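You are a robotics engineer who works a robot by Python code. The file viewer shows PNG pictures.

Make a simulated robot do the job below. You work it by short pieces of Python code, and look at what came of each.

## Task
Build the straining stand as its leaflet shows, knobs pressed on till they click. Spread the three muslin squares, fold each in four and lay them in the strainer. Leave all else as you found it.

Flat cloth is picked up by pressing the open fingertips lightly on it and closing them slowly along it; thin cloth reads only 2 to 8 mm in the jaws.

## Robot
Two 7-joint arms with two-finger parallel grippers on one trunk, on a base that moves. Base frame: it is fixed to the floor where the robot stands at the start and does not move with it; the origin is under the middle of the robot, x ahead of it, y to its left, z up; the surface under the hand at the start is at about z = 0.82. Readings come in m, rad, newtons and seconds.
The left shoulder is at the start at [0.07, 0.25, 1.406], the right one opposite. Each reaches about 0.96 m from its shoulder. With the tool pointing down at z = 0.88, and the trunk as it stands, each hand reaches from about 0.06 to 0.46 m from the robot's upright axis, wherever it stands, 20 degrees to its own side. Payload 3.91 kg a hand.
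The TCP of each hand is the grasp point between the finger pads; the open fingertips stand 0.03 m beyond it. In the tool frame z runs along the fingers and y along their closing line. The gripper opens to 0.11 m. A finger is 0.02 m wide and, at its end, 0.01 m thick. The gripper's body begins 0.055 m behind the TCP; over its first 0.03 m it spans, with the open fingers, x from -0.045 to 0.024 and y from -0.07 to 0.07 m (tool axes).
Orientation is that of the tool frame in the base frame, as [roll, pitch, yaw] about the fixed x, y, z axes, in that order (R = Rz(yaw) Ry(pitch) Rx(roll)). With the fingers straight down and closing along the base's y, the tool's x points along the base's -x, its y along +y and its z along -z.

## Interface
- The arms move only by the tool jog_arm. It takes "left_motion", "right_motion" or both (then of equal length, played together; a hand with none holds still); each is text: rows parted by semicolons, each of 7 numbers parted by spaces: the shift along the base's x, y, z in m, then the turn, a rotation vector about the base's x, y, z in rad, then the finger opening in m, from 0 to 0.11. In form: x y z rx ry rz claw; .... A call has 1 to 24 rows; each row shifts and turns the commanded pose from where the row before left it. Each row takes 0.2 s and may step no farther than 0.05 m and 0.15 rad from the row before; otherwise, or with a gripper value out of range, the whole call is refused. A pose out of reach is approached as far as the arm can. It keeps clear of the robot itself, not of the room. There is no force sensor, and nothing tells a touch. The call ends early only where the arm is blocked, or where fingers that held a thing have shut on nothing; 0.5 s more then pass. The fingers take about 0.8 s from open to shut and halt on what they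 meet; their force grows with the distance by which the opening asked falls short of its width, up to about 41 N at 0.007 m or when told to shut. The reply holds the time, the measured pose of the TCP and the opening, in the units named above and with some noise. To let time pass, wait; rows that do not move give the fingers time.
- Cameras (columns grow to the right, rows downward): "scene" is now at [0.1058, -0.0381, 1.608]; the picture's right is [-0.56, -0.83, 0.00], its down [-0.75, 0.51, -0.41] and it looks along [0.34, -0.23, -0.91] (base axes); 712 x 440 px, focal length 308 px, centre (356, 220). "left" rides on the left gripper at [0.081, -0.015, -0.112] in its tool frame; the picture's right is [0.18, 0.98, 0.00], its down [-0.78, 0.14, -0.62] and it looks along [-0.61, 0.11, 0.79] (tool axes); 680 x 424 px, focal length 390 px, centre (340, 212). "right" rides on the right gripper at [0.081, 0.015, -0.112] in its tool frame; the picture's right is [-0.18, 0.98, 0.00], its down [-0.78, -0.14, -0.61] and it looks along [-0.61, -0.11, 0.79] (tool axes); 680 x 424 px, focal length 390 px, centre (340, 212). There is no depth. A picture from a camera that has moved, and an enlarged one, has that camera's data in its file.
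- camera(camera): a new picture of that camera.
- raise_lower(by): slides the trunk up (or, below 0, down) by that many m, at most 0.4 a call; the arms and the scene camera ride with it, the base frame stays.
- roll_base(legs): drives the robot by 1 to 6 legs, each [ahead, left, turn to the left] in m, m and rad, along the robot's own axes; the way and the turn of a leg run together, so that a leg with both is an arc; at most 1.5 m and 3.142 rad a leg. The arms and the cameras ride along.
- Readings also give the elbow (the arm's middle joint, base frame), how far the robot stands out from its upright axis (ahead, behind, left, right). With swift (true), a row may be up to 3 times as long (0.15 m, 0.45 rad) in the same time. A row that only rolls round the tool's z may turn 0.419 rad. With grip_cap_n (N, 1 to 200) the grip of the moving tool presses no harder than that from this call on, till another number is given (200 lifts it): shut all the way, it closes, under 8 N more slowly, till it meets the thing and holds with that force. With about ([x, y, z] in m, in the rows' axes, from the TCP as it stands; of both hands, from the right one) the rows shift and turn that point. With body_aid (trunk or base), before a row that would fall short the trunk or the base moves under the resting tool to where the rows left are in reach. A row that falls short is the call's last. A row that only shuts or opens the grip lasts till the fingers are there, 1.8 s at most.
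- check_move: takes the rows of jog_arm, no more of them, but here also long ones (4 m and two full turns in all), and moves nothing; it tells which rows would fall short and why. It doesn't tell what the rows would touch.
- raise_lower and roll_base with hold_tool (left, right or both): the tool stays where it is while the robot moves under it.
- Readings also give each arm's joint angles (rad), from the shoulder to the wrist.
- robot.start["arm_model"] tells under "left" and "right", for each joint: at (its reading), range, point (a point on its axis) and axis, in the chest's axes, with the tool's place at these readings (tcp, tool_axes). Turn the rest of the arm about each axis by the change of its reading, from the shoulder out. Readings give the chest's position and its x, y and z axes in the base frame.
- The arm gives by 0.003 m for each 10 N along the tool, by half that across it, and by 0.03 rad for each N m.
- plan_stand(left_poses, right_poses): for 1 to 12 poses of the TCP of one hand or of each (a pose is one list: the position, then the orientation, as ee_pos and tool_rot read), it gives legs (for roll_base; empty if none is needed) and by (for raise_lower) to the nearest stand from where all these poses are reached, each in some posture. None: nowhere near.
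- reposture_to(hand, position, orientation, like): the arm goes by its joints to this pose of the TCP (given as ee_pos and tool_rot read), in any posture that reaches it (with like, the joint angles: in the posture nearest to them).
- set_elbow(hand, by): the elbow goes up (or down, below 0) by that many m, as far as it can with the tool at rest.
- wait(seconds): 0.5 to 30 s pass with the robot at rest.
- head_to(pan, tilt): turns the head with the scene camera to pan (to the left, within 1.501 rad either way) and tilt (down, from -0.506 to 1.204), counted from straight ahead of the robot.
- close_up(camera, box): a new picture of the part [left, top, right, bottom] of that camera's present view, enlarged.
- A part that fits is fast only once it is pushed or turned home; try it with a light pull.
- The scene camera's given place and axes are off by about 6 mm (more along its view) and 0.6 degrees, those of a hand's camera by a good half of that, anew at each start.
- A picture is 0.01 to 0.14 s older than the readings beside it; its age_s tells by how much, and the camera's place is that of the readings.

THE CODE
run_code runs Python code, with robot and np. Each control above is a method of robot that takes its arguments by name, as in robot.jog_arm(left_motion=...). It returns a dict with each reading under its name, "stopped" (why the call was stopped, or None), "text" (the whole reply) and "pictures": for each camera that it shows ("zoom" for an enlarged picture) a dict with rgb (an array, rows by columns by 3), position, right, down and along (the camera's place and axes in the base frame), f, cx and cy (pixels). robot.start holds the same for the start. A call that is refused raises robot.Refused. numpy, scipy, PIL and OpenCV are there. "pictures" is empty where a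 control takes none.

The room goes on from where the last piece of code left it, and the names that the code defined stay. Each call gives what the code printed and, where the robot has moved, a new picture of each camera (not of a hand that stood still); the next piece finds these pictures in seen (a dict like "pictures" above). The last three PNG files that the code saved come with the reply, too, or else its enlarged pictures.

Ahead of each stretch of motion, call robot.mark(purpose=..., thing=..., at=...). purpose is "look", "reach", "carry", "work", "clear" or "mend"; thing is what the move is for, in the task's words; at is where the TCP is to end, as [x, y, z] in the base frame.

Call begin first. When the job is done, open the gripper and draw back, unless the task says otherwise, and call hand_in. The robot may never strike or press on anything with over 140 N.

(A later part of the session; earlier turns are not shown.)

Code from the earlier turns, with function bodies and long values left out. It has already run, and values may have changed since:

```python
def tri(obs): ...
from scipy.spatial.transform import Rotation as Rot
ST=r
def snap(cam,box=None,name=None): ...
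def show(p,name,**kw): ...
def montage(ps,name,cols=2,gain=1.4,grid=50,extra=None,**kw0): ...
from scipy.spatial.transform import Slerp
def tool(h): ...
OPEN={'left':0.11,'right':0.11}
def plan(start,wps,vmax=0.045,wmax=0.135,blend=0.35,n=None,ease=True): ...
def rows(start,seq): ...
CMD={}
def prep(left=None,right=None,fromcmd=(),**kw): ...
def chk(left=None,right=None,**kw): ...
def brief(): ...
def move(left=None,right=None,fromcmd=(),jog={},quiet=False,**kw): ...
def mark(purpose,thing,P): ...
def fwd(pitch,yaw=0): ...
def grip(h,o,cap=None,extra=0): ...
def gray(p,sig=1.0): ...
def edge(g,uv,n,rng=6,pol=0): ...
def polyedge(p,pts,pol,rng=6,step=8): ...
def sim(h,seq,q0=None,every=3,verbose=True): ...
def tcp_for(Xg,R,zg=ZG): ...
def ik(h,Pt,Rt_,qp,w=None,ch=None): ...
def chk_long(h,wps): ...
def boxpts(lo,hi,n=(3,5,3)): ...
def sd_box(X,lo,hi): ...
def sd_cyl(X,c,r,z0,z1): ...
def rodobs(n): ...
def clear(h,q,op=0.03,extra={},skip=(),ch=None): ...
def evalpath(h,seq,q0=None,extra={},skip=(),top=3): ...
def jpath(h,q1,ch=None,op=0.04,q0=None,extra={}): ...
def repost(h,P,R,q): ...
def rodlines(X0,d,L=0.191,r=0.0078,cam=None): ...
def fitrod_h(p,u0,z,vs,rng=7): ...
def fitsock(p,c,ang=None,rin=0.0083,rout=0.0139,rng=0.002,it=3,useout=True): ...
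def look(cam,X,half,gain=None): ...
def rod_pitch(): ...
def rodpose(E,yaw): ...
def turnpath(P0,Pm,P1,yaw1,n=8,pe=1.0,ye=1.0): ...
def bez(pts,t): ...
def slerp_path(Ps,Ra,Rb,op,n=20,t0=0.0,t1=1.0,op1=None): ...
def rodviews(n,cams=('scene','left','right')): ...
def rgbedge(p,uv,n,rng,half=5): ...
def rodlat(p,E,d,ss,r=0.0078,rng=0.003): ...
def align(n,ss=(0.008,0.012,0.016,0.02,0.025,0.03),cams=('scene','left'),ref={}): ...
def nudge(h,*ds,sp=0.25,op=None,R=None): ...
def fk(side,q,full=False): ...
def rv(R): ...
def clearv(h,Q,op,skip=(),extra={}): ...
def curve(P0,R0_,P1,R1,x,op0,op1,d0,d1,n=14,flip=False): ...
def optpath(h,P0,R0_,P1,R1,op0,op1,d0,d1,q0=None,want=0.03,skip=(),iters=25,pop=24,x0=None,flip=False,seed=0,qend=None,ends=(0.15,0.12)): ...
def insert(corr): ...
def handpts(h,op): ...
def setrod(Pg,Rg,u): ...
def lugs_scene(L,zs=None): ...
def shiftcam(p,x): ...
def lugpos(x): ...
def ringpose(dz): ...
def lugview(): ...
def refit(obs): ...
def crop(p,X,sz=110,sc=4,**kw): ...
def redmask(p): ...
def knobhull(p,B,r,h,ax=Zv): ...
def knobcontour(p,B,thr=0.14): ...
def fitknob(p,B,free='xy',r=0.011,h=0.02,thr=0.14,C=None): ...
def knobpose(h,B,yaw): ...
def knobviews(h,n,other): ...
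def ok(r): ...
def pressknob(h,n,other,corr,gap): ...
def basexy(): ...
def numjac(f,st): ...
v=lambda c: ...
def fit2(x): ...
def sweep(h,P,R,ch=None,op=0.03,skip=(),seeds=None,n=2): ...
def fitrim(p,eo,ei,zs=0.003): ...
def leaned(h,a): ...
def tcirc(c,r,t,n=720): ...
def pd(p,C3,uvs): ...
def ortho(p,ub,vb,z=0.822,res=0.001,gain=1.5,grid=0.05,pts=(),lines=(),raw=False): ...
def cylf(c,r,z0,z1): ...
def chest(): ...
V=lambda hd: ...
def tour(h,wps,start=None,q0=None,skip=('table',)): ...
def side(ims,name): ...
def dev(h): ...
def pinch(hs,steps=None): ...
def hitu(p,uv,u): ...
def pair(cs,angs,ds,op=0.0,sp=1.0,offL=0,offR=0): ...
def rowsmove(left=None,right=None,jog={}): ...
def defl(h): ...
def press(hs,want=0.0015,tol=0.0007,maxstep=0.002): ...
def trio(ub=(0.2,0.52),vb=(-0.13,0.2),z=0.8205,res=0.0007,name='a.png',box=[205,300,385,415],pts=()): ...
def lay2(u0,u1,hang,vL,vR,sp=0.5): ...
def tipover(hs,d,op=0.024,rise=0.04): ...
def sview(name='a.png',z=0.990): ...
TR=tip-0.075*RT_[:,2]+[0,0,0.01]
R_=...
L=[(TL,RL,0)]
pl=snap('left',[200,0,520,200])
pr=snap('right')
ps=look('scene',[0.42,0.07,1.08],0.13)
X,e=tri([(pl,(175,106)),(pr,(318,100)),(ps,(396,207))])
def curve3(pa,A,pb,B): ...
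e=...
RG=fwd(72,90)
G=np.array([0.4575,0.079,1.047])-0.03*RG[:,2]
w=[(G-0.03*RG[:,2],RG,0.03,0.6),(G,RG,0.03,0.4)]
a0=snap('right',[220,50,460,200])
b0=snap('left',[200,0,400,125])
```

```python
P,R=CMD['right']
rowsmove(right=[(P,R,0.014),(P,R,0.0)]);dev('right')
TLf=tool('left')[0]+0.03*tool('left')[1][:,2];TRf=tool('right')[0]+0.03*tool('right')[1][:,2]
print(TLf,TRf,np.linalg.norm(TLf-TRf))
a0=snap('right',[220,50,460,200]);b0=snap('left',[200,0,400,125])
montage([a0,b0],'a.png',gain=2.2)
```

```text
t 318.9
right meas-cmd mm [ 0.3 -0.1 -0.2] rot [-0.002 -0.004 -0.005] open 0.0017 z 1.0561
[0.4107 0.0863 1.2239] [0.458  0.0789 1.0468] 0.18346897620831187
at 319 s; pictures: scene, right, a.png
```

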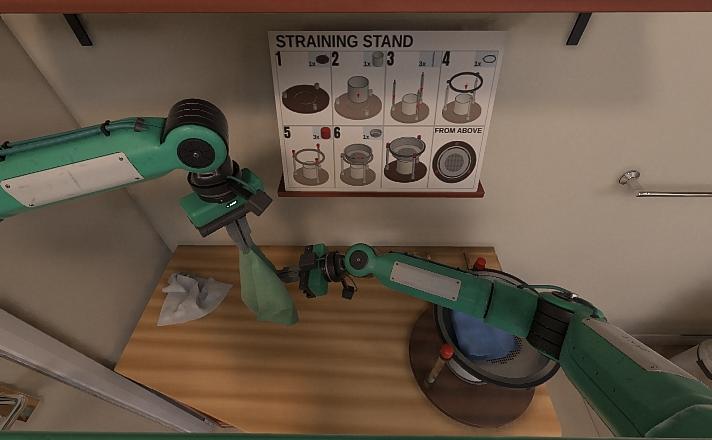

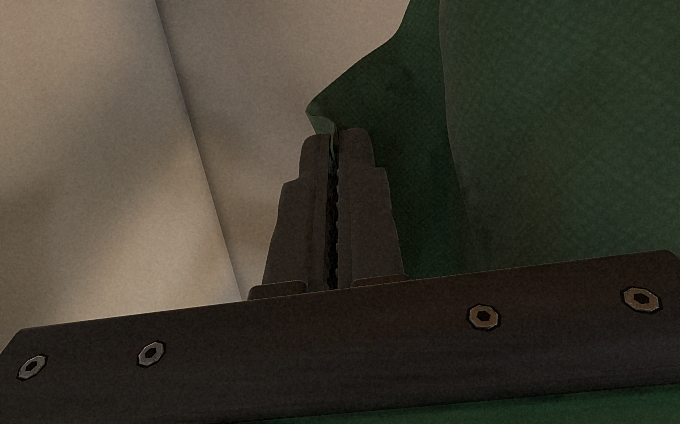

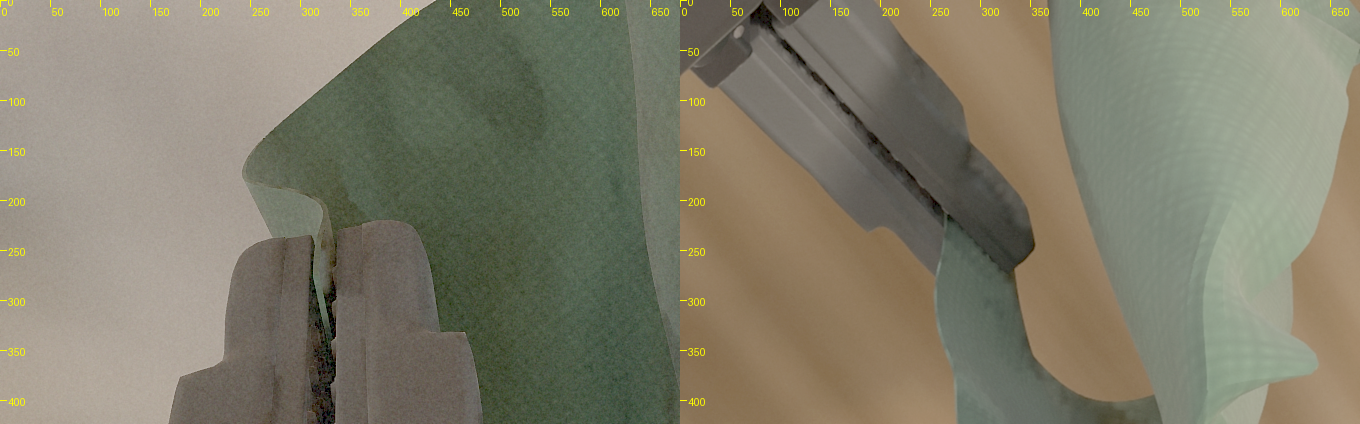

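```python
def tipP(h): P,R=CMD[h];return P+0.03*R[:,2]
def sl(Ra,Rb,t): return Slerp([0,1],Rot.from_matrix([Ra,Rb]))(np.clip(t,0,1)).as_matrix()
def pairpath(cpts,e1,RLb,RRb,n=16,d1=None,op=0.0,sp=1.0,tl=(0,1),tr=(0,1)):
    a,b=tipP('left'),tipP('right');c0=(a+b)/2;e0=a-b;d0=np.linalg.norm(e0);e1=np.array(e1,float);d1=np.linalg.norm(e1)
    ax=np.cross(e0/d0,e1/d1);an=np.arctan2(np.linalg.norm(ax),e0@e1/d0/d1);ax=ax/max(np.linalg.norm(ax),1e-9);L=[];R_=[]
    for t in np.linspace(0,1,n+1)[1:]:
        c=bez([c0]+list(cpts),t);e=Rot.from_rotvec(ax*an*t).apply(e0/d0)*(d0+(d1-d0)*t)
        Ra=sl(CMD['left'][1],RLb,(t-tl[0])/(tl[1]-tl[0]));Rb=sl(CMD['right'][1],RRb,(t-tr[0])/(tr[1]-tr[0]))
        L.append((c+e/2-0.03*Ra[:,2],Ra,op,sp));R_.append((c-e/2-0.03*Rb[:,2],Rb,op,sp))
    return L,R_
def handgap(L,R_,op=0.03):
    out=9
    for (Pa,Ra,*_),(Pb,Rb,*_) in zip(L,R_):
        def pts(h,P,R):
            X=np.concatenate(list(handpts(h,op).values()));th=np.linspace(0,2*np.pi,12,endpoint=False)
            Wr=np.concatenate([np.c_[0.05*np.cos(th),0.05*np.sin(th),np.full(12,z)] for z in (-0.13,-0.16,-0.19,-0.23)])
            return P+np.r_[X,Wr]@R.T
        A_,B_=pts('left',Pa,Ra),pts('right',Pb,Rb);out=min(out,np.linalg.norm(A_[:,None]-B_[None],axis=2).min())
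    return round(float(out),3)
def both(L,R_,skip=('table',),top=3,**kw):
    N=max(len(plan((*CMD[h],OPEN[h]),w,**kw)) for h,w in (('left',L),('right',R_)))
    S={h:plan((*CMD[h],OPEN[h]),w,n=N,**kw) for h,w in (('left',L),('right',R_))}
    q={h:evalpath(h,S[h],top=top,skip=skip) for h in S};print('hand gap',handgap(S['left'],S['right'],max(S['left'][-1][2],0.005)));return q
L,R_=pairpath([np.array([0.45,0.03,1.13]),np.array([0.46,0.01,1.10])],[0,0.19,0],fwd(22,-90),V(90))
both(L,R_)
```

```text
rows 19 err 0.000 jmargin [1.47 1.3  1.08 0.31 1.27 0.35 1.03] qend [ 1.24  1.04 -1.48  1.95  1.59 -1.15 -0.72] elb [0.22 0.47 1.35] [(('upper', 'lwall'), 0.011), (('fore', 'lwall'), 0.025), (('fore', 'shelf'), 0.047)]
   rows 19 err 0.000 jmargin [1.45 0.64 0.79 0.77 1.07 0.65 1.99] qend [ 1.52  0.24 -1.78  1.7   1.49 -1.36 -0.09] elb [ 0.41 -0.44  1.4 ] [(('upper', 'r3'), 0.052), (('fore', 'strainer'), 0.053), (('fore', 'ring'), 0.054)]
hand gap 0.125
at 319 s; pictures: none, as the robot has not moved
```

```python
L,R_=pairpath([np.array([0.45,0.02,1.13]),np.array([0.465,0.0,1.10])],[0,0.19,0],fwd(8,-90),V(90))
both(L,R_)
mark('work','green muslin square',R_[-1][0])
move(left=L,right=R_,fromcmd=['left','right'],quiet=True);dev('left');dev('right')
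H6=look('scene',[0.465,0.0,1.0],0.15);pr=snap('right');pl=snap('left')
show(H6,'a.png',gain=1.8,scale=1.5,grid=50)
```

```text
rows 19 err 0.000 jmargin [1.46 1.29 1.02 0.36 1.28 0.34 1.03] qend [ 1.32  0.91 -1.55  1.95  1.43 -1.35 -0.53] elb [0.27 0.44 1.36] [(('upper', 'lwall'), 0.041), (('fore', 'shelf'), 0.047), (('wrist', 'shelf'), 0.048)]
   rows 19 err 0.000 jmargin [1.45 0.66 0.79 0.76 1.07 0.65 1.99] qend [ 1.52  0.26 -1.78  1.7   1.49 -1.36 -0.11] elb [ 0.4  -0.45  1.4 ] [(('upper', 'r3'), 0.052), (('fore', 'strainer'), 0.053), (('fore', 'ring'), 0.054)]
hand gap 0.11
left meas-cmd mm [ 0.6  1.3 -1.5] rot [-0.003 -0.003 -0.005] open 0.0024 z 1.1282
right meas-cmd mm [ 0.1 -0.3 -0.3] rot [0.009 0.001 0.003] open 0.0017 z 1.1297
at 325 s; pictures: scene, right, left, a.png
```

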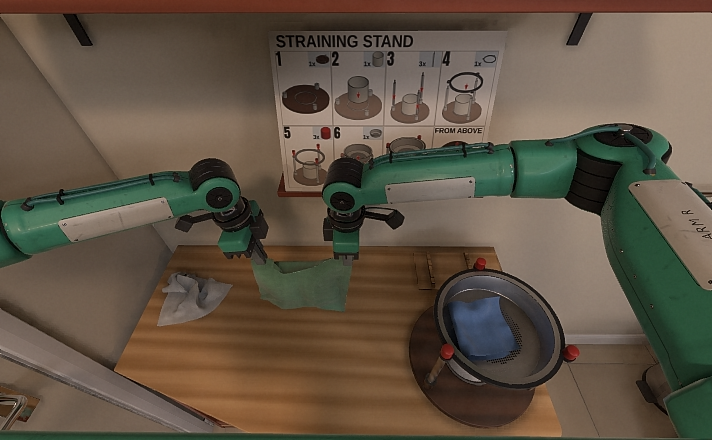

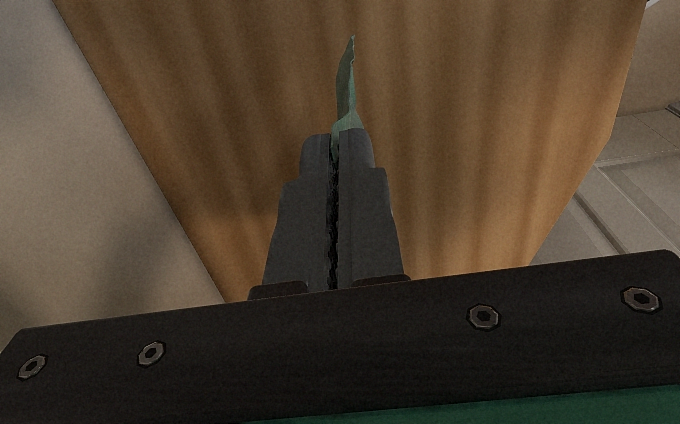

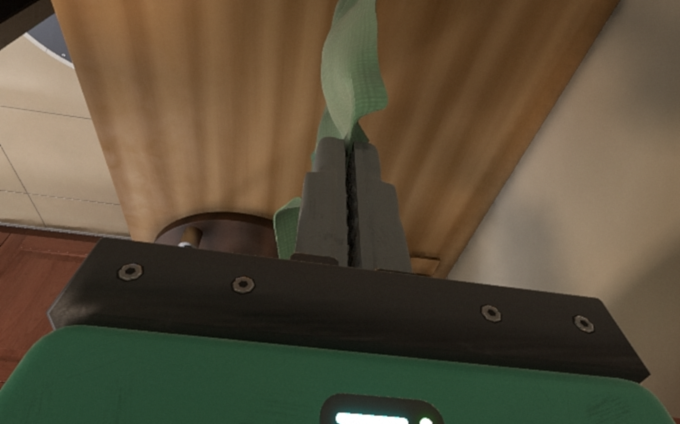

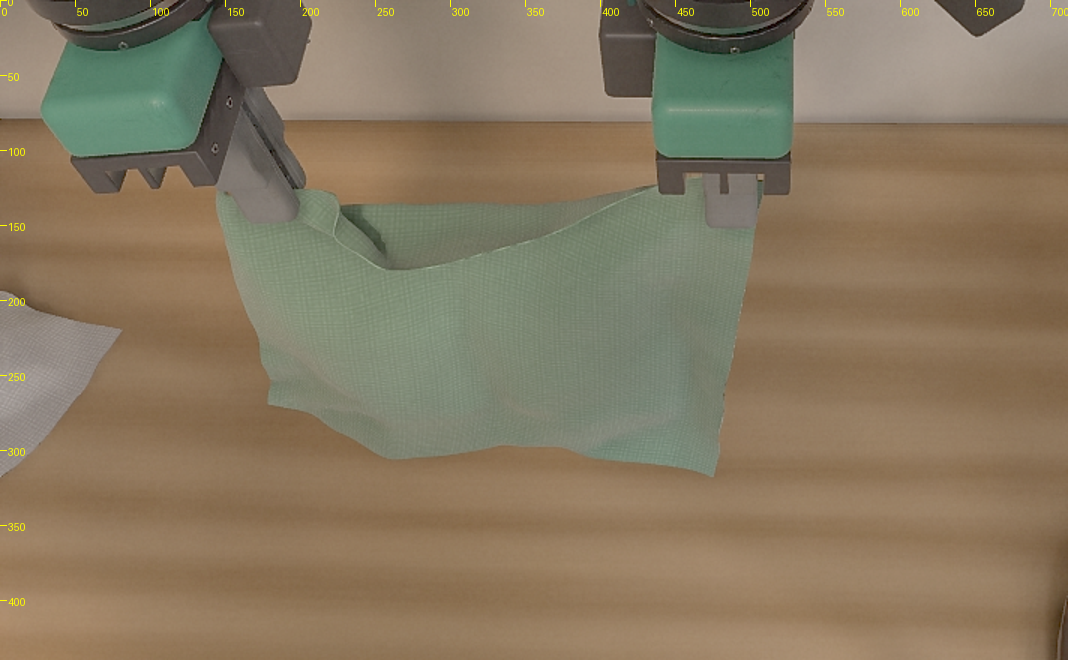

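```python
def laypath(h,pts,Rb,t0=0.4,sp=0.6,n=14,pre=True):
    a=tipP(h);A,B=np.array(pts[0],float),np.array(pts[1],float);d=(B-A);dh=d*[1,1,0];R0_=CMD[h][1];w=[]
    if pre: w+=[(bez([a,(a+A)/2+[0,0,0.012],A],t)-0.03*R0_[:,2],R0_,0,sp*1.2) for t in (0.33,0.66,1)]
    for t in np.linspace(0,1,n+1)[1:]:
        R=sl(R0_,Rb,(t-t0)/(1-t0));w.append((bez([A,A+dh*0.27+[0,0,d[2]*0.33],B-dh*0.36-[0,0,d[2]*0.22],B],t)-0.03*R[:,2],R,0,sp))
    return w
L=laypath('left',[(0.497,0.108,1.06),(0.277,0.118,0.8275)],V(-120))
R_=laypath('right',[(0.497,-0.085,1.062),(0.265,-0.078,0.8295)],V(90))
both(L,R_)
mark('work','green muslin square',R_[-1][0])
move(left=L,right=R_,fromcmd=['left','right'],quiet=True);dev('left');dev('right')
pl,ps,pr=trio()
```

```text
rows 15 err 0.000 jmargin [1.66 1.27 0.65 0.54 1.43 0.67 2.33] qend [ 0.89  0.87 -1.92  1.97  0.71 -1.05 -0.67] elb [0.22 0.43 1.25] [(('body', 'ledge'), 0.044), (('upper', 'lwall'), 0.048), (('fore', 'lwall'), 0.062)]
   rows 15 err 0.000 jmargin [1.46 0.51 0.45 0.81 1.38 0.66 2.67] qend [ 1.05  0.11 -2.11  1.71  0.91 -1.13  0.33] elb [ 0.36 -0.39  1.22] [(('body', 'ledge'), 0.032), (('fore', 'r2'), 0.037), (('wrist', 'ledge'), 0.043)]
hand gap 0.097
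left meas-cmd mm [ 0.   0.3 -1.2] rot [-0.002  0.003 -0.006] open 0.0024 z 0.8563
right meas-cmd mm [ 0.1 -0.9 -0. ] rot [ 0.006 -0.     0.   ] open 0.0017 z 0.8595
at 328 s; pictures: scene, right, left, a.png
```

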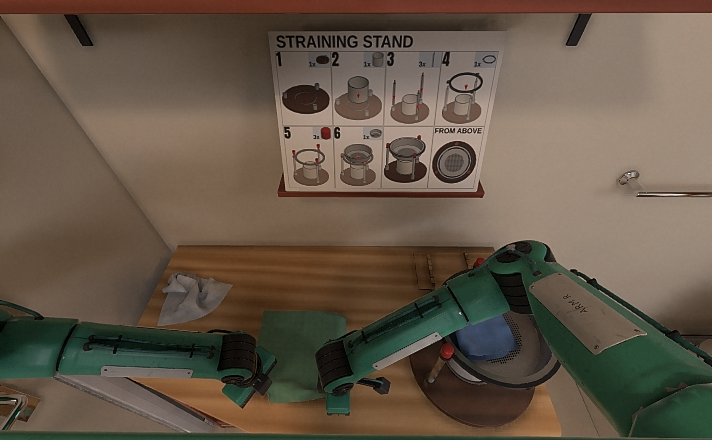

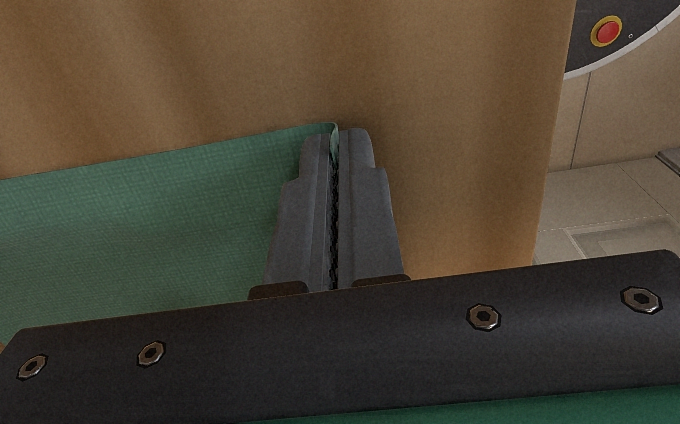

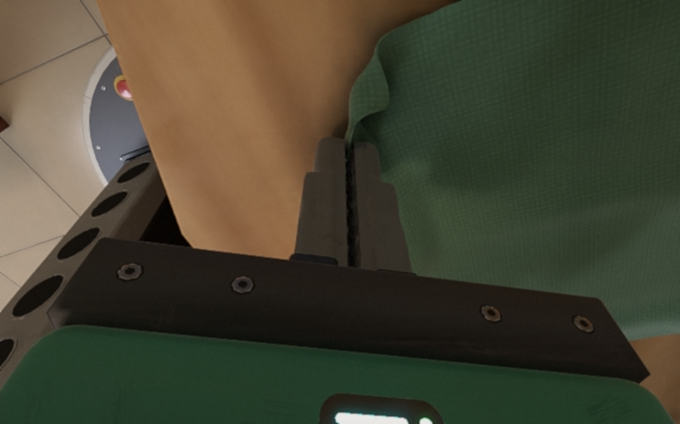

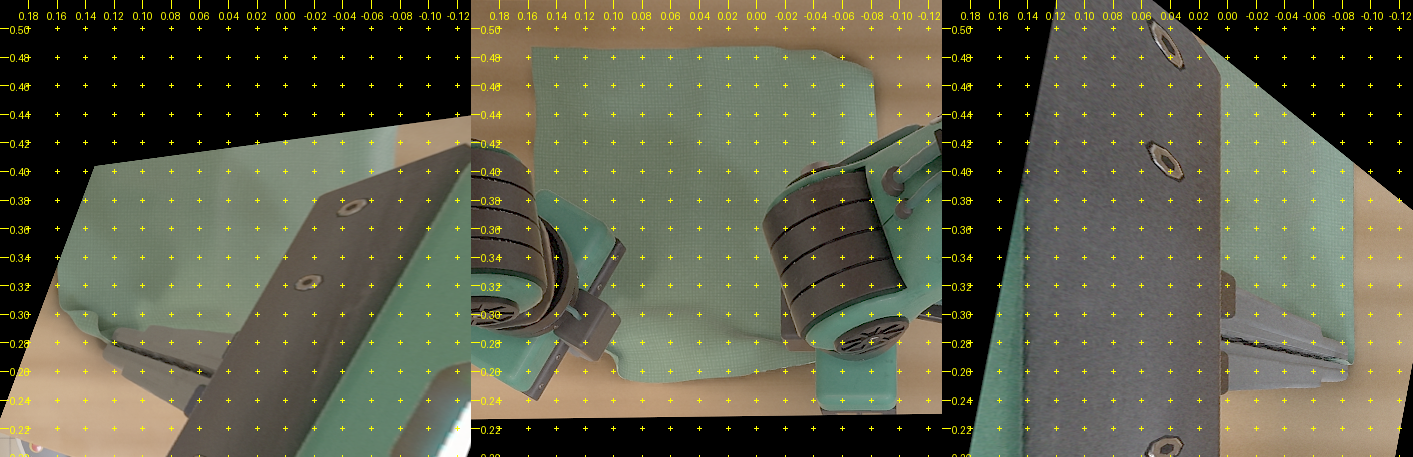

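```python
PL,RL=CMD['left'];PR,RR_=CMD['right'];dl=np.array([-0.77,0.64,0]);dr=np.array([-1.,0,0])
L=[(PL,RL,0.014),(PL+dl*0.006+[0,0,-0.002],RL,0.024),(PL+dl*0.02+[0,0,-0.003],RL,0.024),(PL+dl*0.036+[0,0,-0.003],RL,0.024),(PL+dl*0.052+[0,0,-0.001],RL,0.024),(PL+dl*0.058+[0,0,0.014],RL,0.024),(PL+dl*0.05+[0,0,0.04],V(-115),0.028)]
R_=[(PR,RR_,0.014),(PR+dr*0.004,RR_,0.024),(PR+dr*0.014,RR_,0.024),(PR+dr*0.024,RR_,0.024),(PR+dr*0.032+[0,0,0.003],RR_,0.024),(PR+dr*0.034+[0,0,0.016],RR_,0.024),(PR+dr*0.028+[0,0,0.04],RR_,0.028)]
TL=np.array([0.365,0.128,0.915]);TR=np.array([0.365,-0.062,0.915])
for k,f in enumerate([0.25,0.55,0.85,1.0]):
    L.append((L[6][0]+(TL-L[6][0])*f+[0,0,0.008*(k<3)],V(-115+25*(k+1)/4),0.028+0.013*f));R_.append((R_[6][0]+(TR-R_[6][0])*f+[0,0,0.008*(k<3)],V(90),0.028+0.013*f))
evalpath('left',L,top=2,skip=('table',));evalpath('right',R_,top=2,skip=('table',))
mark('clear','green muslin square',TR)
rowsmove(L,R_);dev('left');dev('right')
pl,ps,pr=trio()
```

```text
rows 11 err 0.000 jmargin [1.99 1.27 0.62 0.38 1.91 0.87 2.33] qend [ 0.97  0.89 -1.74  1.91  0.95 -1.14 -0.37] elb [0.23 0.43 1.27] [(('upper', 'lwall'), 0.024), (('fore', 'lwall'), 0.038)]
   rows 11 err 0.000 jmargin [1.78 0.51 0.44 0.67 1.73 0.79 2.59] qend [ 1.18  0.11 -2.    1.6   1.13 -1.14  0.1 ] elb [ 0.38 -0.39  1.27] [(('fore', 'r2'), 0.033), (('fore', 'strainer'), 0.058)]
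t 331.3
left meas-cmd mm [ 0.4  1.2 -1.3] rot [-0.005  0.004 -0.005] open 0.0422 z 0.9137
right meas-cmd mm [-0.4 -0.8  0.1] rot [ 0.001 -0.003  0.002] open 0.0418 z 0.9151
at 331 s; pictures: scene, right, left, a.png
```

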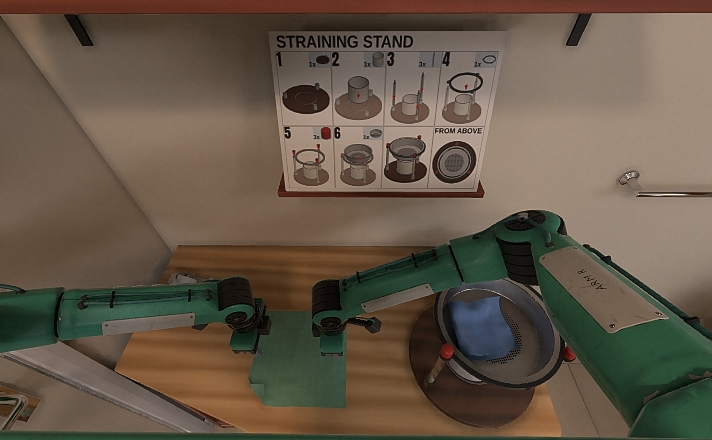

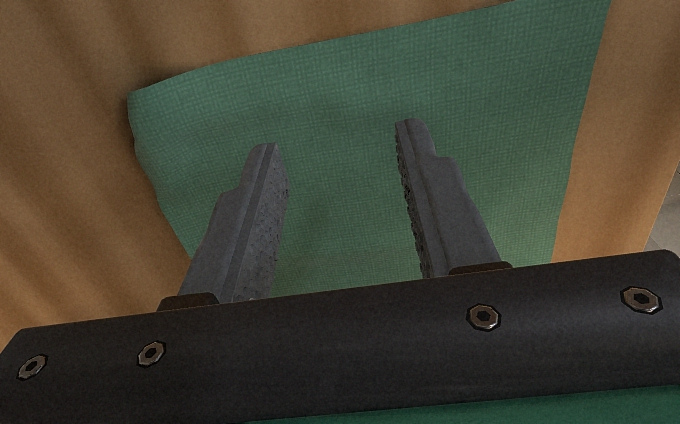

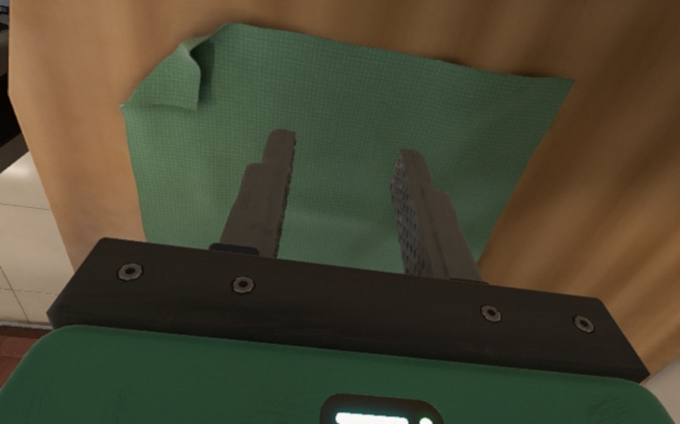

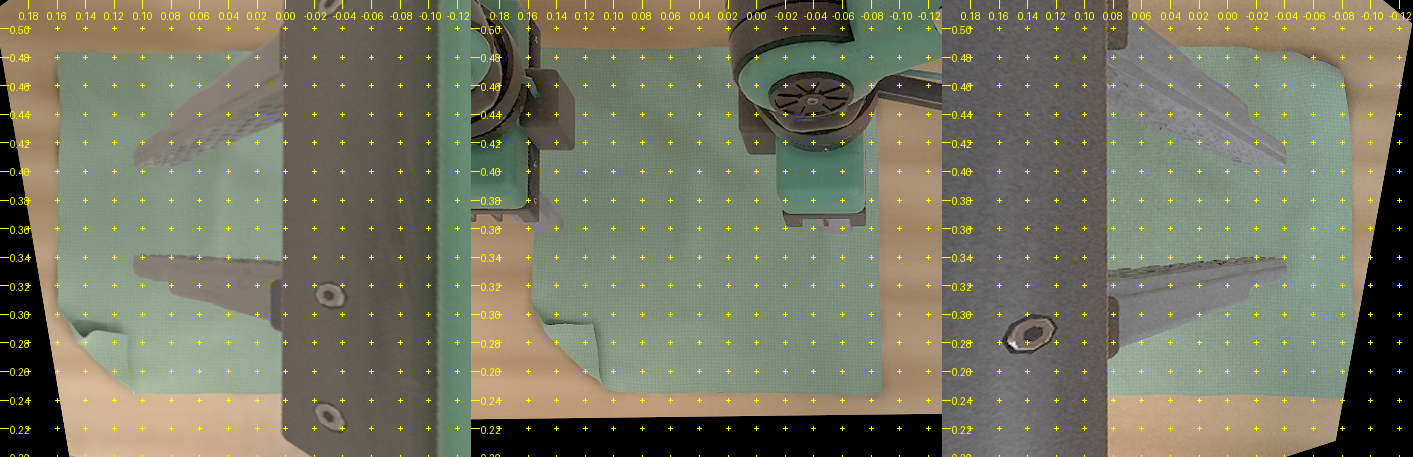

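```python
A=np.array([0.333,0.091,0.8522]);B=np.array([0.268,0.156,0.8522]);o=0.042
w=[(A+[0.006,0.005,0.02],V(-90),o,0.8),(A,V(-90),o,0.35),(B,V(-90),o,0.3),(B+[-0.004,0.004,0.015],V(-90),o,0.5),(B+[0.02,-0.005,0.05],V(-90),o,0.8),(np.array([0.365,0.131,0.90]),V(-90),o,0.9)]
evalpath('left',plan((*CMD['left'],o),w),top=2,skip=('table',))
mark('work','green muslin square',B)
move(left=w,fromcmd=['left'],quiet=True);dev('left')
pl,ps,pr=trio()
```

```text
rows 15 err 0.000 jmargin [1.95 1.19 0.74 0.47 1.93 0.87 2.62] qend [ 0.95  0.88 -1.75  1.88  0.93 -1.11 -0.38] elb [0.23 0.43 1.26] [(('upper', 'lwall'), 0.029), (('fore', 'lwall'), 0.043)]
left meas-cmd mm [ 0.2  1.  -1.7] rot [-0.005  0.004 -0.006] open 0.0422 z 0.8983
at 335 s; pictures: scene, left, a.png
```

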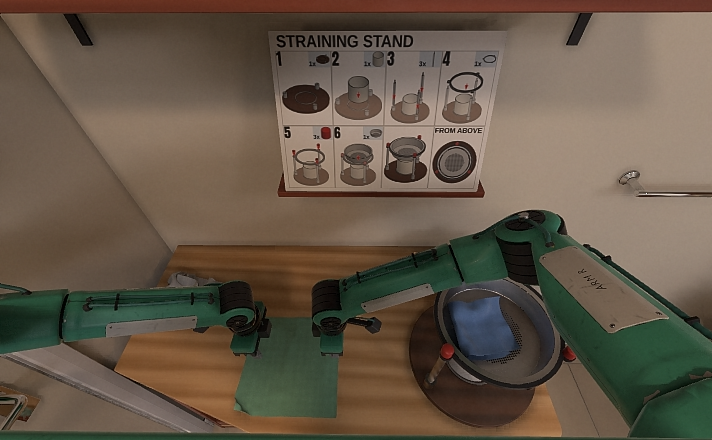

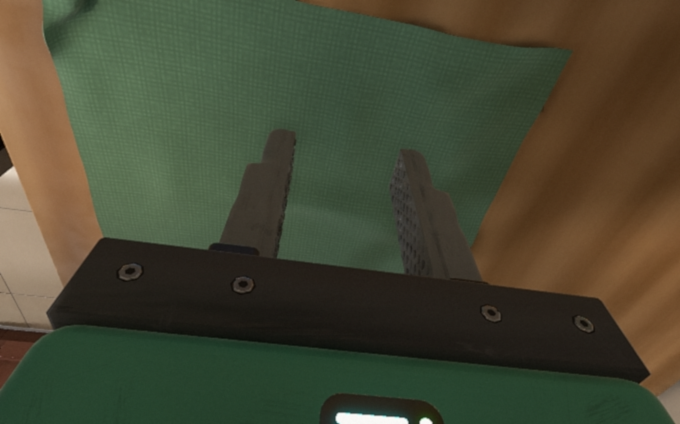

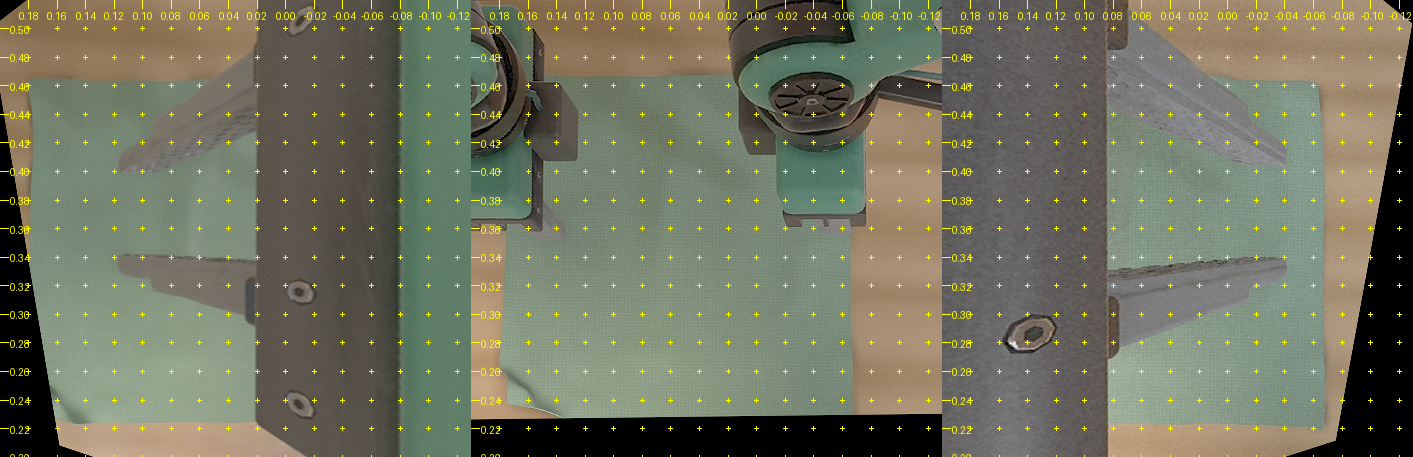

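```python
GL=np.array([0.3445,0.152,0.8485]);GR=np.array([0.3425,-0.042,0.8502])
mark('reach','green muslin square',GR)
move(left=[(GL+[0,0,0.014],V(-90),0.042,0.8),(GL,V(-90),0.042,0.25)],right=[(GR+[0,0,0.014],V(90),0.042,0.8),(GR,V(90),0.042,0.25)],fromcmd=['left','right'],quiet=True)
press(['left','right'])
pinch(['left','right'])
pl,ps,pr=trio()
if min(ST['left_opening'],ST['right_opening'])>0.0012:
    GL=CMD['left'][0];GR=CMD['right'][0]
    TL=np.array([0.39,0.13,0.987]);TR=np.array([0.39,-0.064,0.988])
    mark('work','green muslin square',TR)
    move(left=[(GL+[0,0,0.015],V(-90),0,0.4),(GL+[0,0,0.11],V(-90),0,0.7),(TL,V(-90),0,0.6)],right=[(GR+[0,0,0.015],V(90),0,0.4),(GR+[0,0,0.11],V(90),0,0.7),(TR,V(90),0,0.6)],fromcmd=['left','right'],quiet=True)
    dev('left');dev('right')
    a=snap('left',[240,0,480,150]);b=snap('right',[220,0,460,150]);c=look('scene',[0.39,0.03,0.9],0.1)
    montage([a,b,c],'b.png',gain=2)
```

```text
left meas-cmd mm [0.4 0.7 1. ] rot [-0.003  0.001 -0.006] open 0.042 z 0.8495
right meas-cmd mm [-0.1 -0.7  1.7] rot [ 0.002 -0.002  0.001] open 0.0415 z 0.8519
left meas-cmd mm [0.7 0.8 1. ] rot [-0.003  0.001 -0.005] open 0.0019 z 0.8495
right meas-cmd mm [0.2 0.  2.1] rot [ 0.008  0.002 -0.   ] open 0.0036 z 0.8523
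t 343.0 None
left meas-cmd mm [ 0.1  1.1 -1.3] rot [-0.006  0.002 -0.005] open 0.0019 z 0.9857
right meas-cmd mm [ 0.2 -0.7 -0.2] rot [0.008 0.002 0.   ] open 0.0022 z 0.9878
at 346 s; pictures: scene, right, left, a.png, b.png
```

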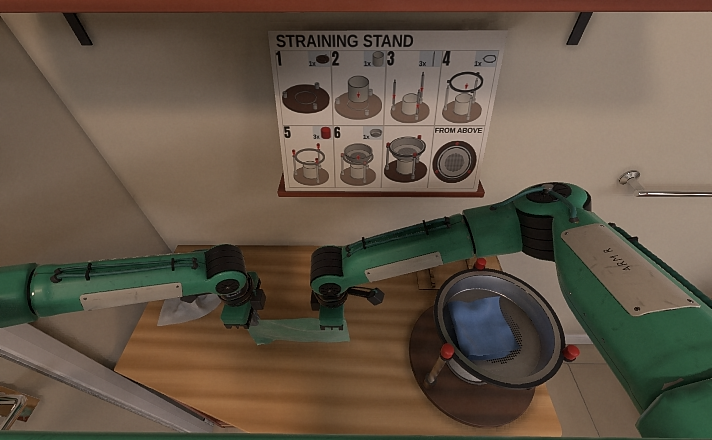

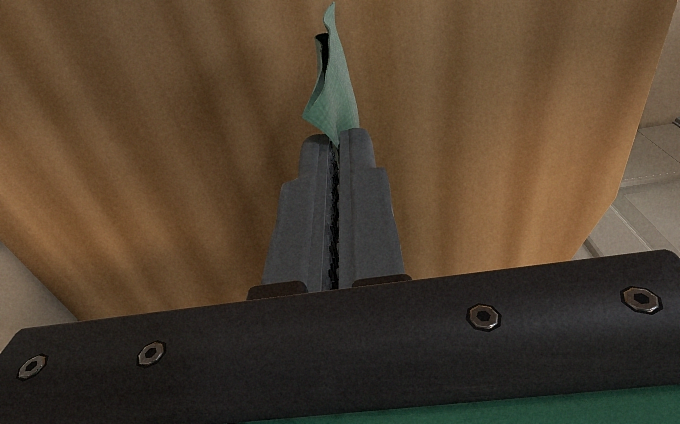

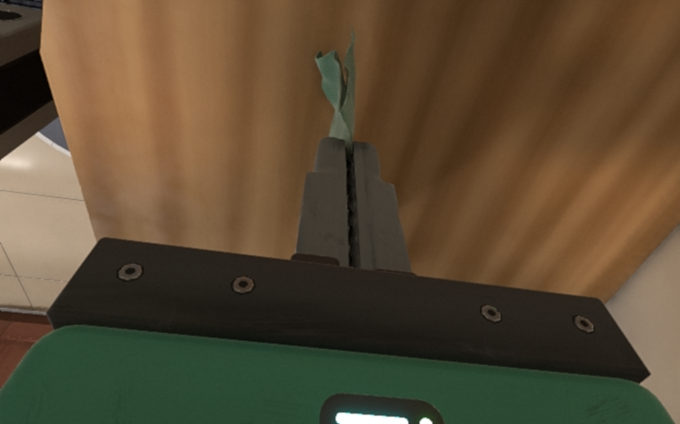

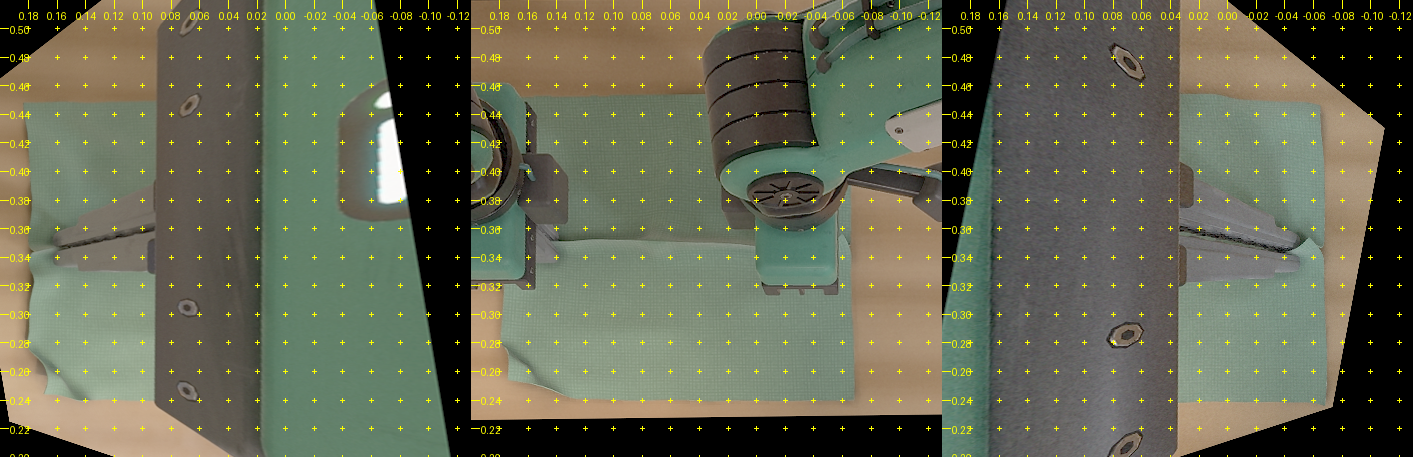

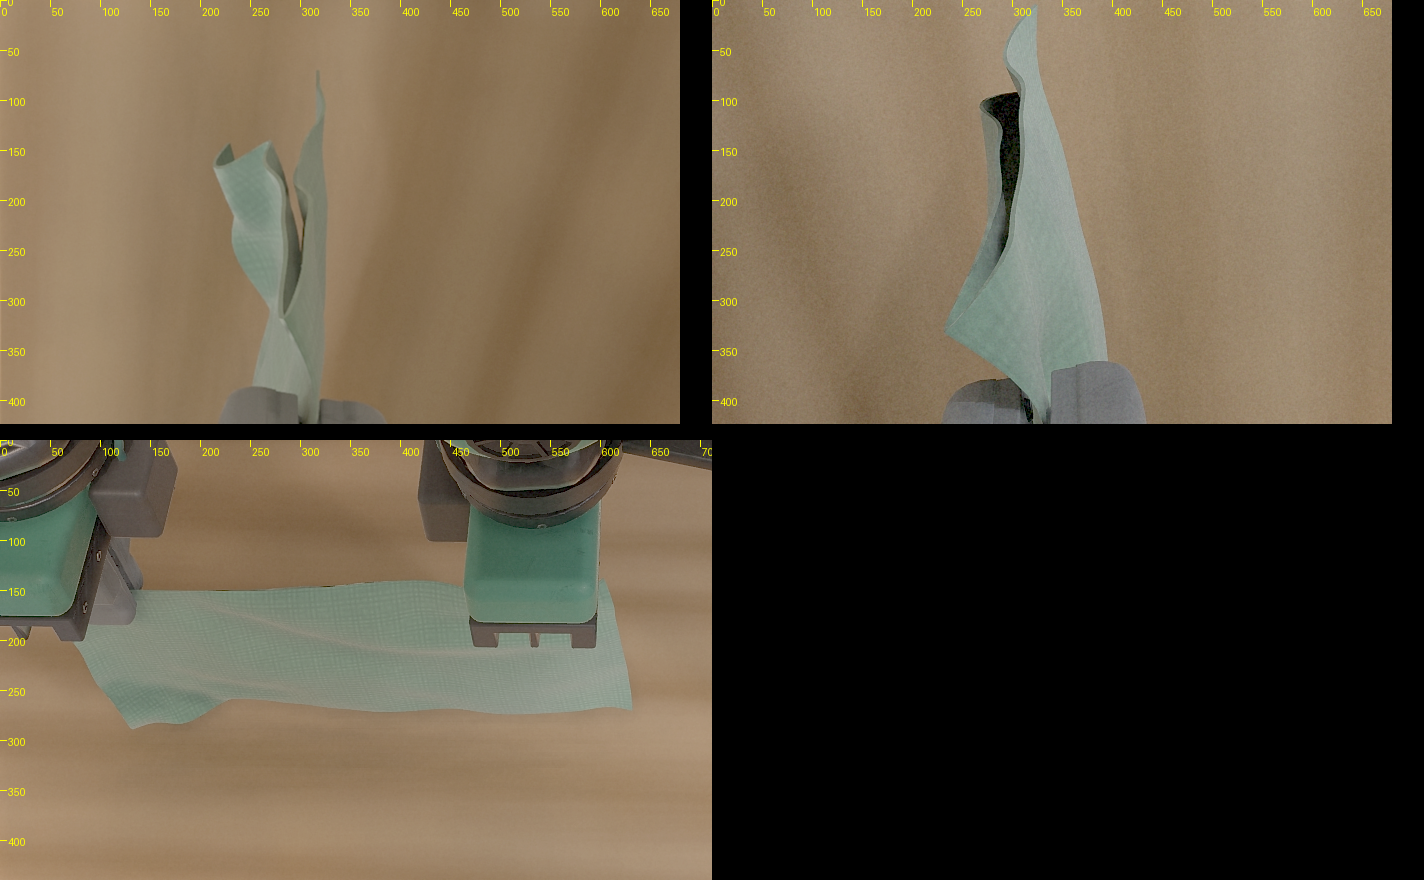

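```python
W=lay2(0.305,0.435,0.104,0.13,-0.064)
both(W['left'],W['right'])
mark('work','green muslin square',W['right'][-1][0])
move(**W,fromcmd=['left','right'],quiet=True)
a0=snap('left');b0=snap('right')
mark('clear','green muslin square',CMD['right'][0]+[0.036,0,0.04])
tipover(['left','right'],[1,0,0])
pl,ps,pr=trio()
montage([a0,b0],'b.png',gain=1.8)
```

```text
rows 12 err 0.000 jmargin [1.88 1.15 0.8  0.36 1.81 0.76 2.47] qend [ 0.96  0.75 -1.75  1.6   1.04 -1.03 -0.53] elb [0.26 0.39 1.24] [(('upper', 'lwall'), 0.029), (('fore', 'lwall'), 0.043), (('upper', 'handle'), 0.133)]
   rows 12 err 0.000 jmargin [1.68 0.46 0.56 0.68 1.65 0.76 2.73] qend [ 1.12  0.06 -1.99  1.28  1.21 -1.04 -0.15] elb [ 0.37 -0.37  1.24] [(('fore', 'strainer'), 0.076), (('fore', 'ring'), 0.078), (('cam', 'ring'), 0.088)]
hand gap 0.094
t 350.8
at 351 s; pictures: scene, right, left, a.png, b.png
```

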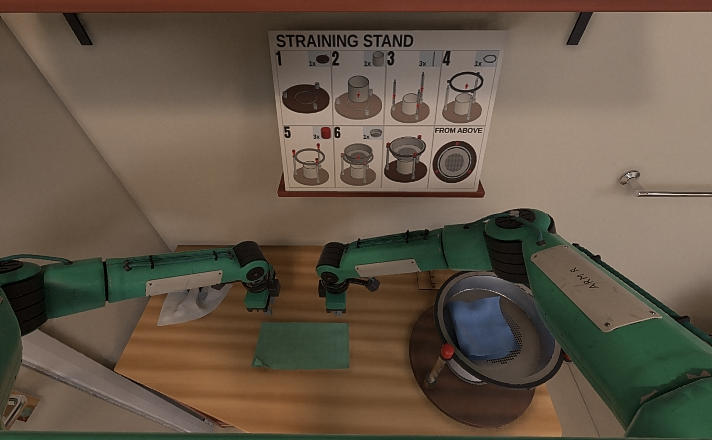

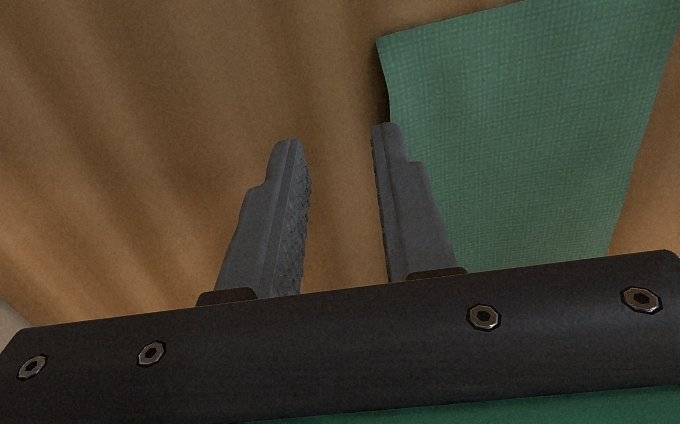

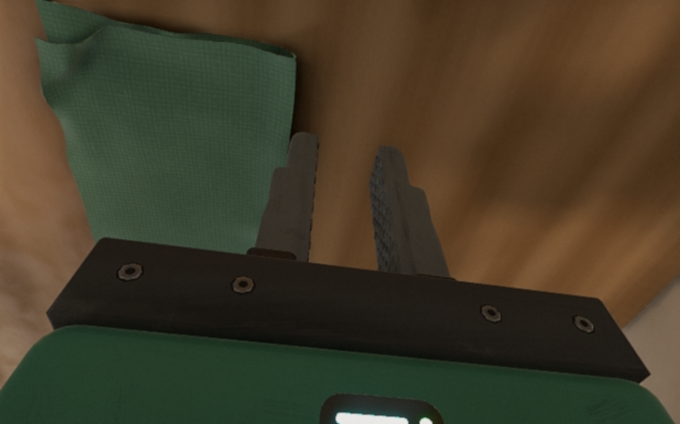

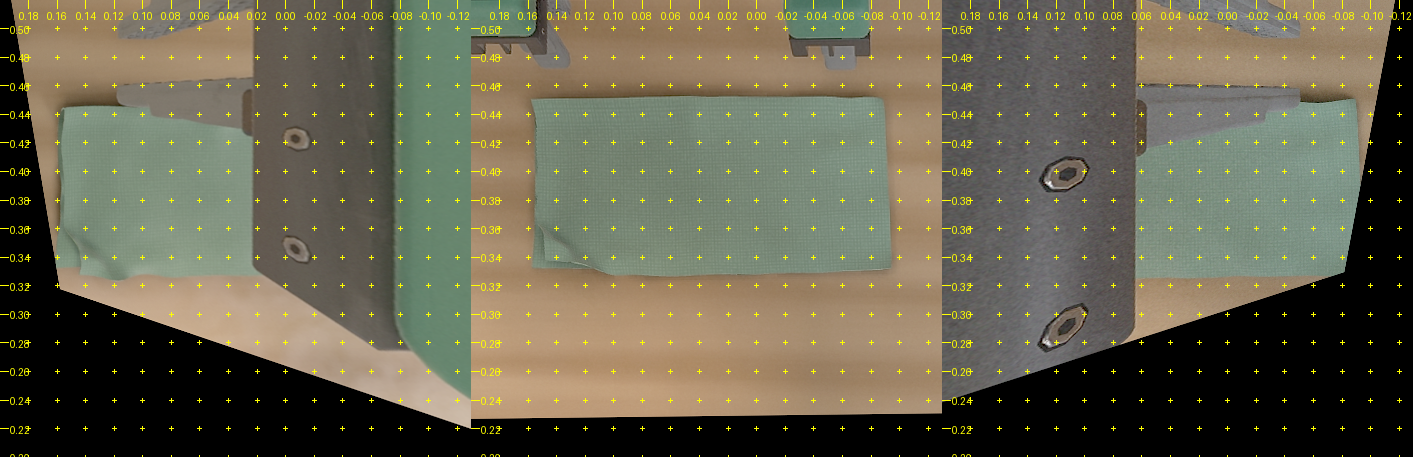

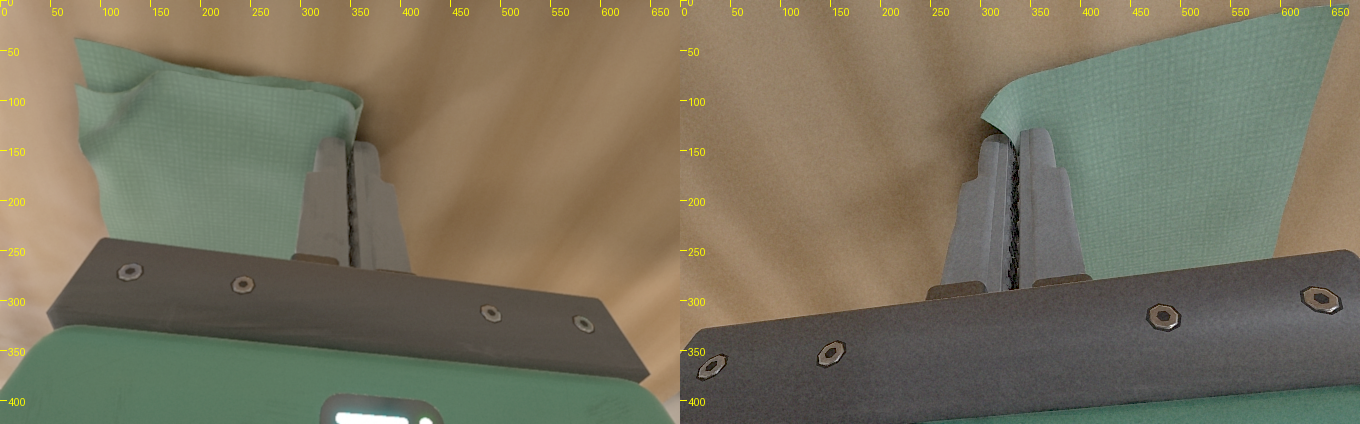

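```python
LEAN=18
def close_pair(c,a,d,lean=LEAN):
    e=np.array([np.cos(np.radians(a)),np.sin(np.radians(a)),0]);c=np.array(c,float)
    Ra=fwd(lean,a-180);Rb=fwd(lean,a)
    return (c+e*d/2-0.03*Ra[:,2],Ra),(c-e*d/2-0.03*Rb[:,2],Rb)
def cp_path(cs,angs,ds,leans,ops,sp=1.0,dz=(0,0)):
    L=[];R_=[]
    for c,a,d,l,o in zip(cs,angs,ds,leans,ops):
        (Pa,Ra),(Pb,Rb)=close_pair(c,a,d,l);L.append((Pa+[0,0,dz[0]],Ra,o,sp));R_.append((Pb+[0,0,dz[1]],Rb,o,sp))
    return L,R_
c0=(tipP('left')+tipP('right'))/2;c1=np.array([0.388,0.033,0.862]);t16=np.linspace(0,1,17)[1:]
L,R_=cp_path([bez([c0,c0+[-0.04,0,0.02],c1+[0,0,0.02],c1],t) for t in t16],90-90*np.clip(t16*1.1,0,1),0.194+(0.068-0.194)*t16**1.5,LEAN*np.clip(t16*1.3,0,1),0.024+0.026*t16,dz=(-0.001,0.001))
q=both(L,R_);r=chk(left=L,right=R_)
# whole following path, for clearance only
cs=[c1+[0,0,-0.04],c1+[0,0,0.1]]+[bez([c1+[0,0,0.1],c1+[0,-0.03,0.3],[0.34,-0.15,1.22],[0.31,-0.405,1.21],[0.305,-0.405,1.125]],t) for t in t16]+[np.array([0.36,-0.405,1.04]),np.array([0.41,-0.405,1.004]),np.array([0.435,-0.405,1.004])]
an=[0,0]+list(90*np.clip(t16*1.3,0,1))+[90]*3
L2,R2=cp_path(cs,an,[0.068]*21,[LEAN]*21,[0.0]*21)
for h,w,w0 in (('left',L2,L),('right',R2,R_)): evalpath(h,plan((w0[-1][0],w0[-1][1],0),w),q0=q[h],top=6,skip=('table','strainer'))
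```

```text
rows 14 err 0.000 jmargin [1.87 0.91 0.75 0.93 1.35 0.77 0.84] qend [ 1.09  0.51 -1.82  1.46  1.46 -1.23 -2.16] elb [0.33 0.31 1.25] [(('fore', 'ledge'), 0.062), (('wrist', 'ledge'), 0.063), (('upper', 'lwall'), 0.097)]
   rows 14 err 0.000 jmargin [1.79 0.35 0.62 0.87 1.61 0.58 1.27] qend [ 0.84 -0.05 -1.78  1.47  0.53 -1.42  1.73] elb [ 0.31 -0.33  1.16] [(('fore', 'r2'), 0.034), (('upper', 'r2'), 0.038), (('upper', 'strainer'), 0.054)]
hand gap 0.033
14 rows: every row is in reach
   rows 23 err 0.000 jmargin [1.46 0.25 0.74 0.51 1.16 0.59 0.81] qend [ 1.27 -0.15 -1.78  1.28  1.35 -1.03 -0.09] elb [0.39 0.05 1.3 ] [(('fing', 'ring'), 0.014), (('cam', 'ledge'), 0.016), (('body', 'ring'), 0.034), (('body', 'r1'), 0.041), (('cam', 'leaflet'), 0.043), (('body', 'ledge'), 0.047)]
   rows 24 err 0.000 jmargin [1.64 0.34 0.77 0.03 1.24 0.35 1.26] qend [ 1.1   1.17 -1.56  1.86  1.53 -1.02 -0.94] elb [ 0.17 -0.73  1.35] [(('fing', 'ring'), 0.014), (('fore', 'r2'), 0.024), (('upper', 'r2'), 0.029), (('body', 'ring'), 0.034), (('body', 'r1'), 0.04), (('fing', 'r1'), 0.048)]
at 351 s; pictures: scene
```

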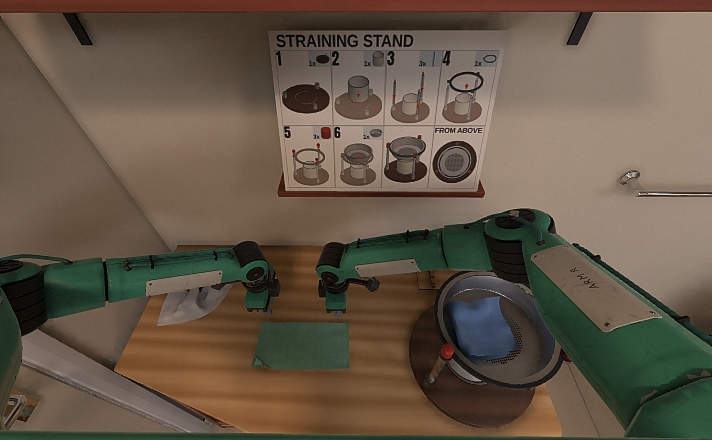

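```python
mark('reach','green muslin square',R_[-1][0])
move(left=L,right=R_,fromcmd=['left','right']);dev('left');dev('right')
print(clear('right',np.array(ST['right_joint angles']),skip=('table',))[:3])
pl,ps,pr=trio(ub=(0.29,0.49),vb=(-0.12,0.19),z=0.8215,pts=[tipP('left'),tipP('right')])
```

```text
14 rows, t 354.1
left [0.4316 0.034  0.8879] z [-0.3147 -0.0046 -0.9492] x [ 0.9492 -0.0074 -0.3146] open 0.0509 q [1.089, 0.518, -1.813, 1.457, 1.459, -1.232, -2.173] elb [0.3251 0.3097 1.2559]
right [0.345  0.0321 0.8906] z [ 0.3122 -0.0051 -0.95  ] x [-0.95   -0.0018 -0.3121] open 0.0504 q [0.829, -0.056, -1.773, 1.464, 0.517, -1.431, 1.723] elb [ 0.303  -0.3298  1.1529]
left meas-cmd mm [ 0.3  1.  -1.7] rot [-0.007  0.006 -0.006] open 0.0509 z 0.8879
right meas-cmd mm [ 0.3 -0.9 -1. ] rot [-0.005 -0.003  0.   ] open 0.0504 z 0.8906
[(0.0319426985644415, 'fore', 'r2'), (0.034942884523061976, 'upper', 'r2'), (0.05140480539962261, 'upper', 'strainer')]
at 354 s; pictures: scene, right, left, a.png
```

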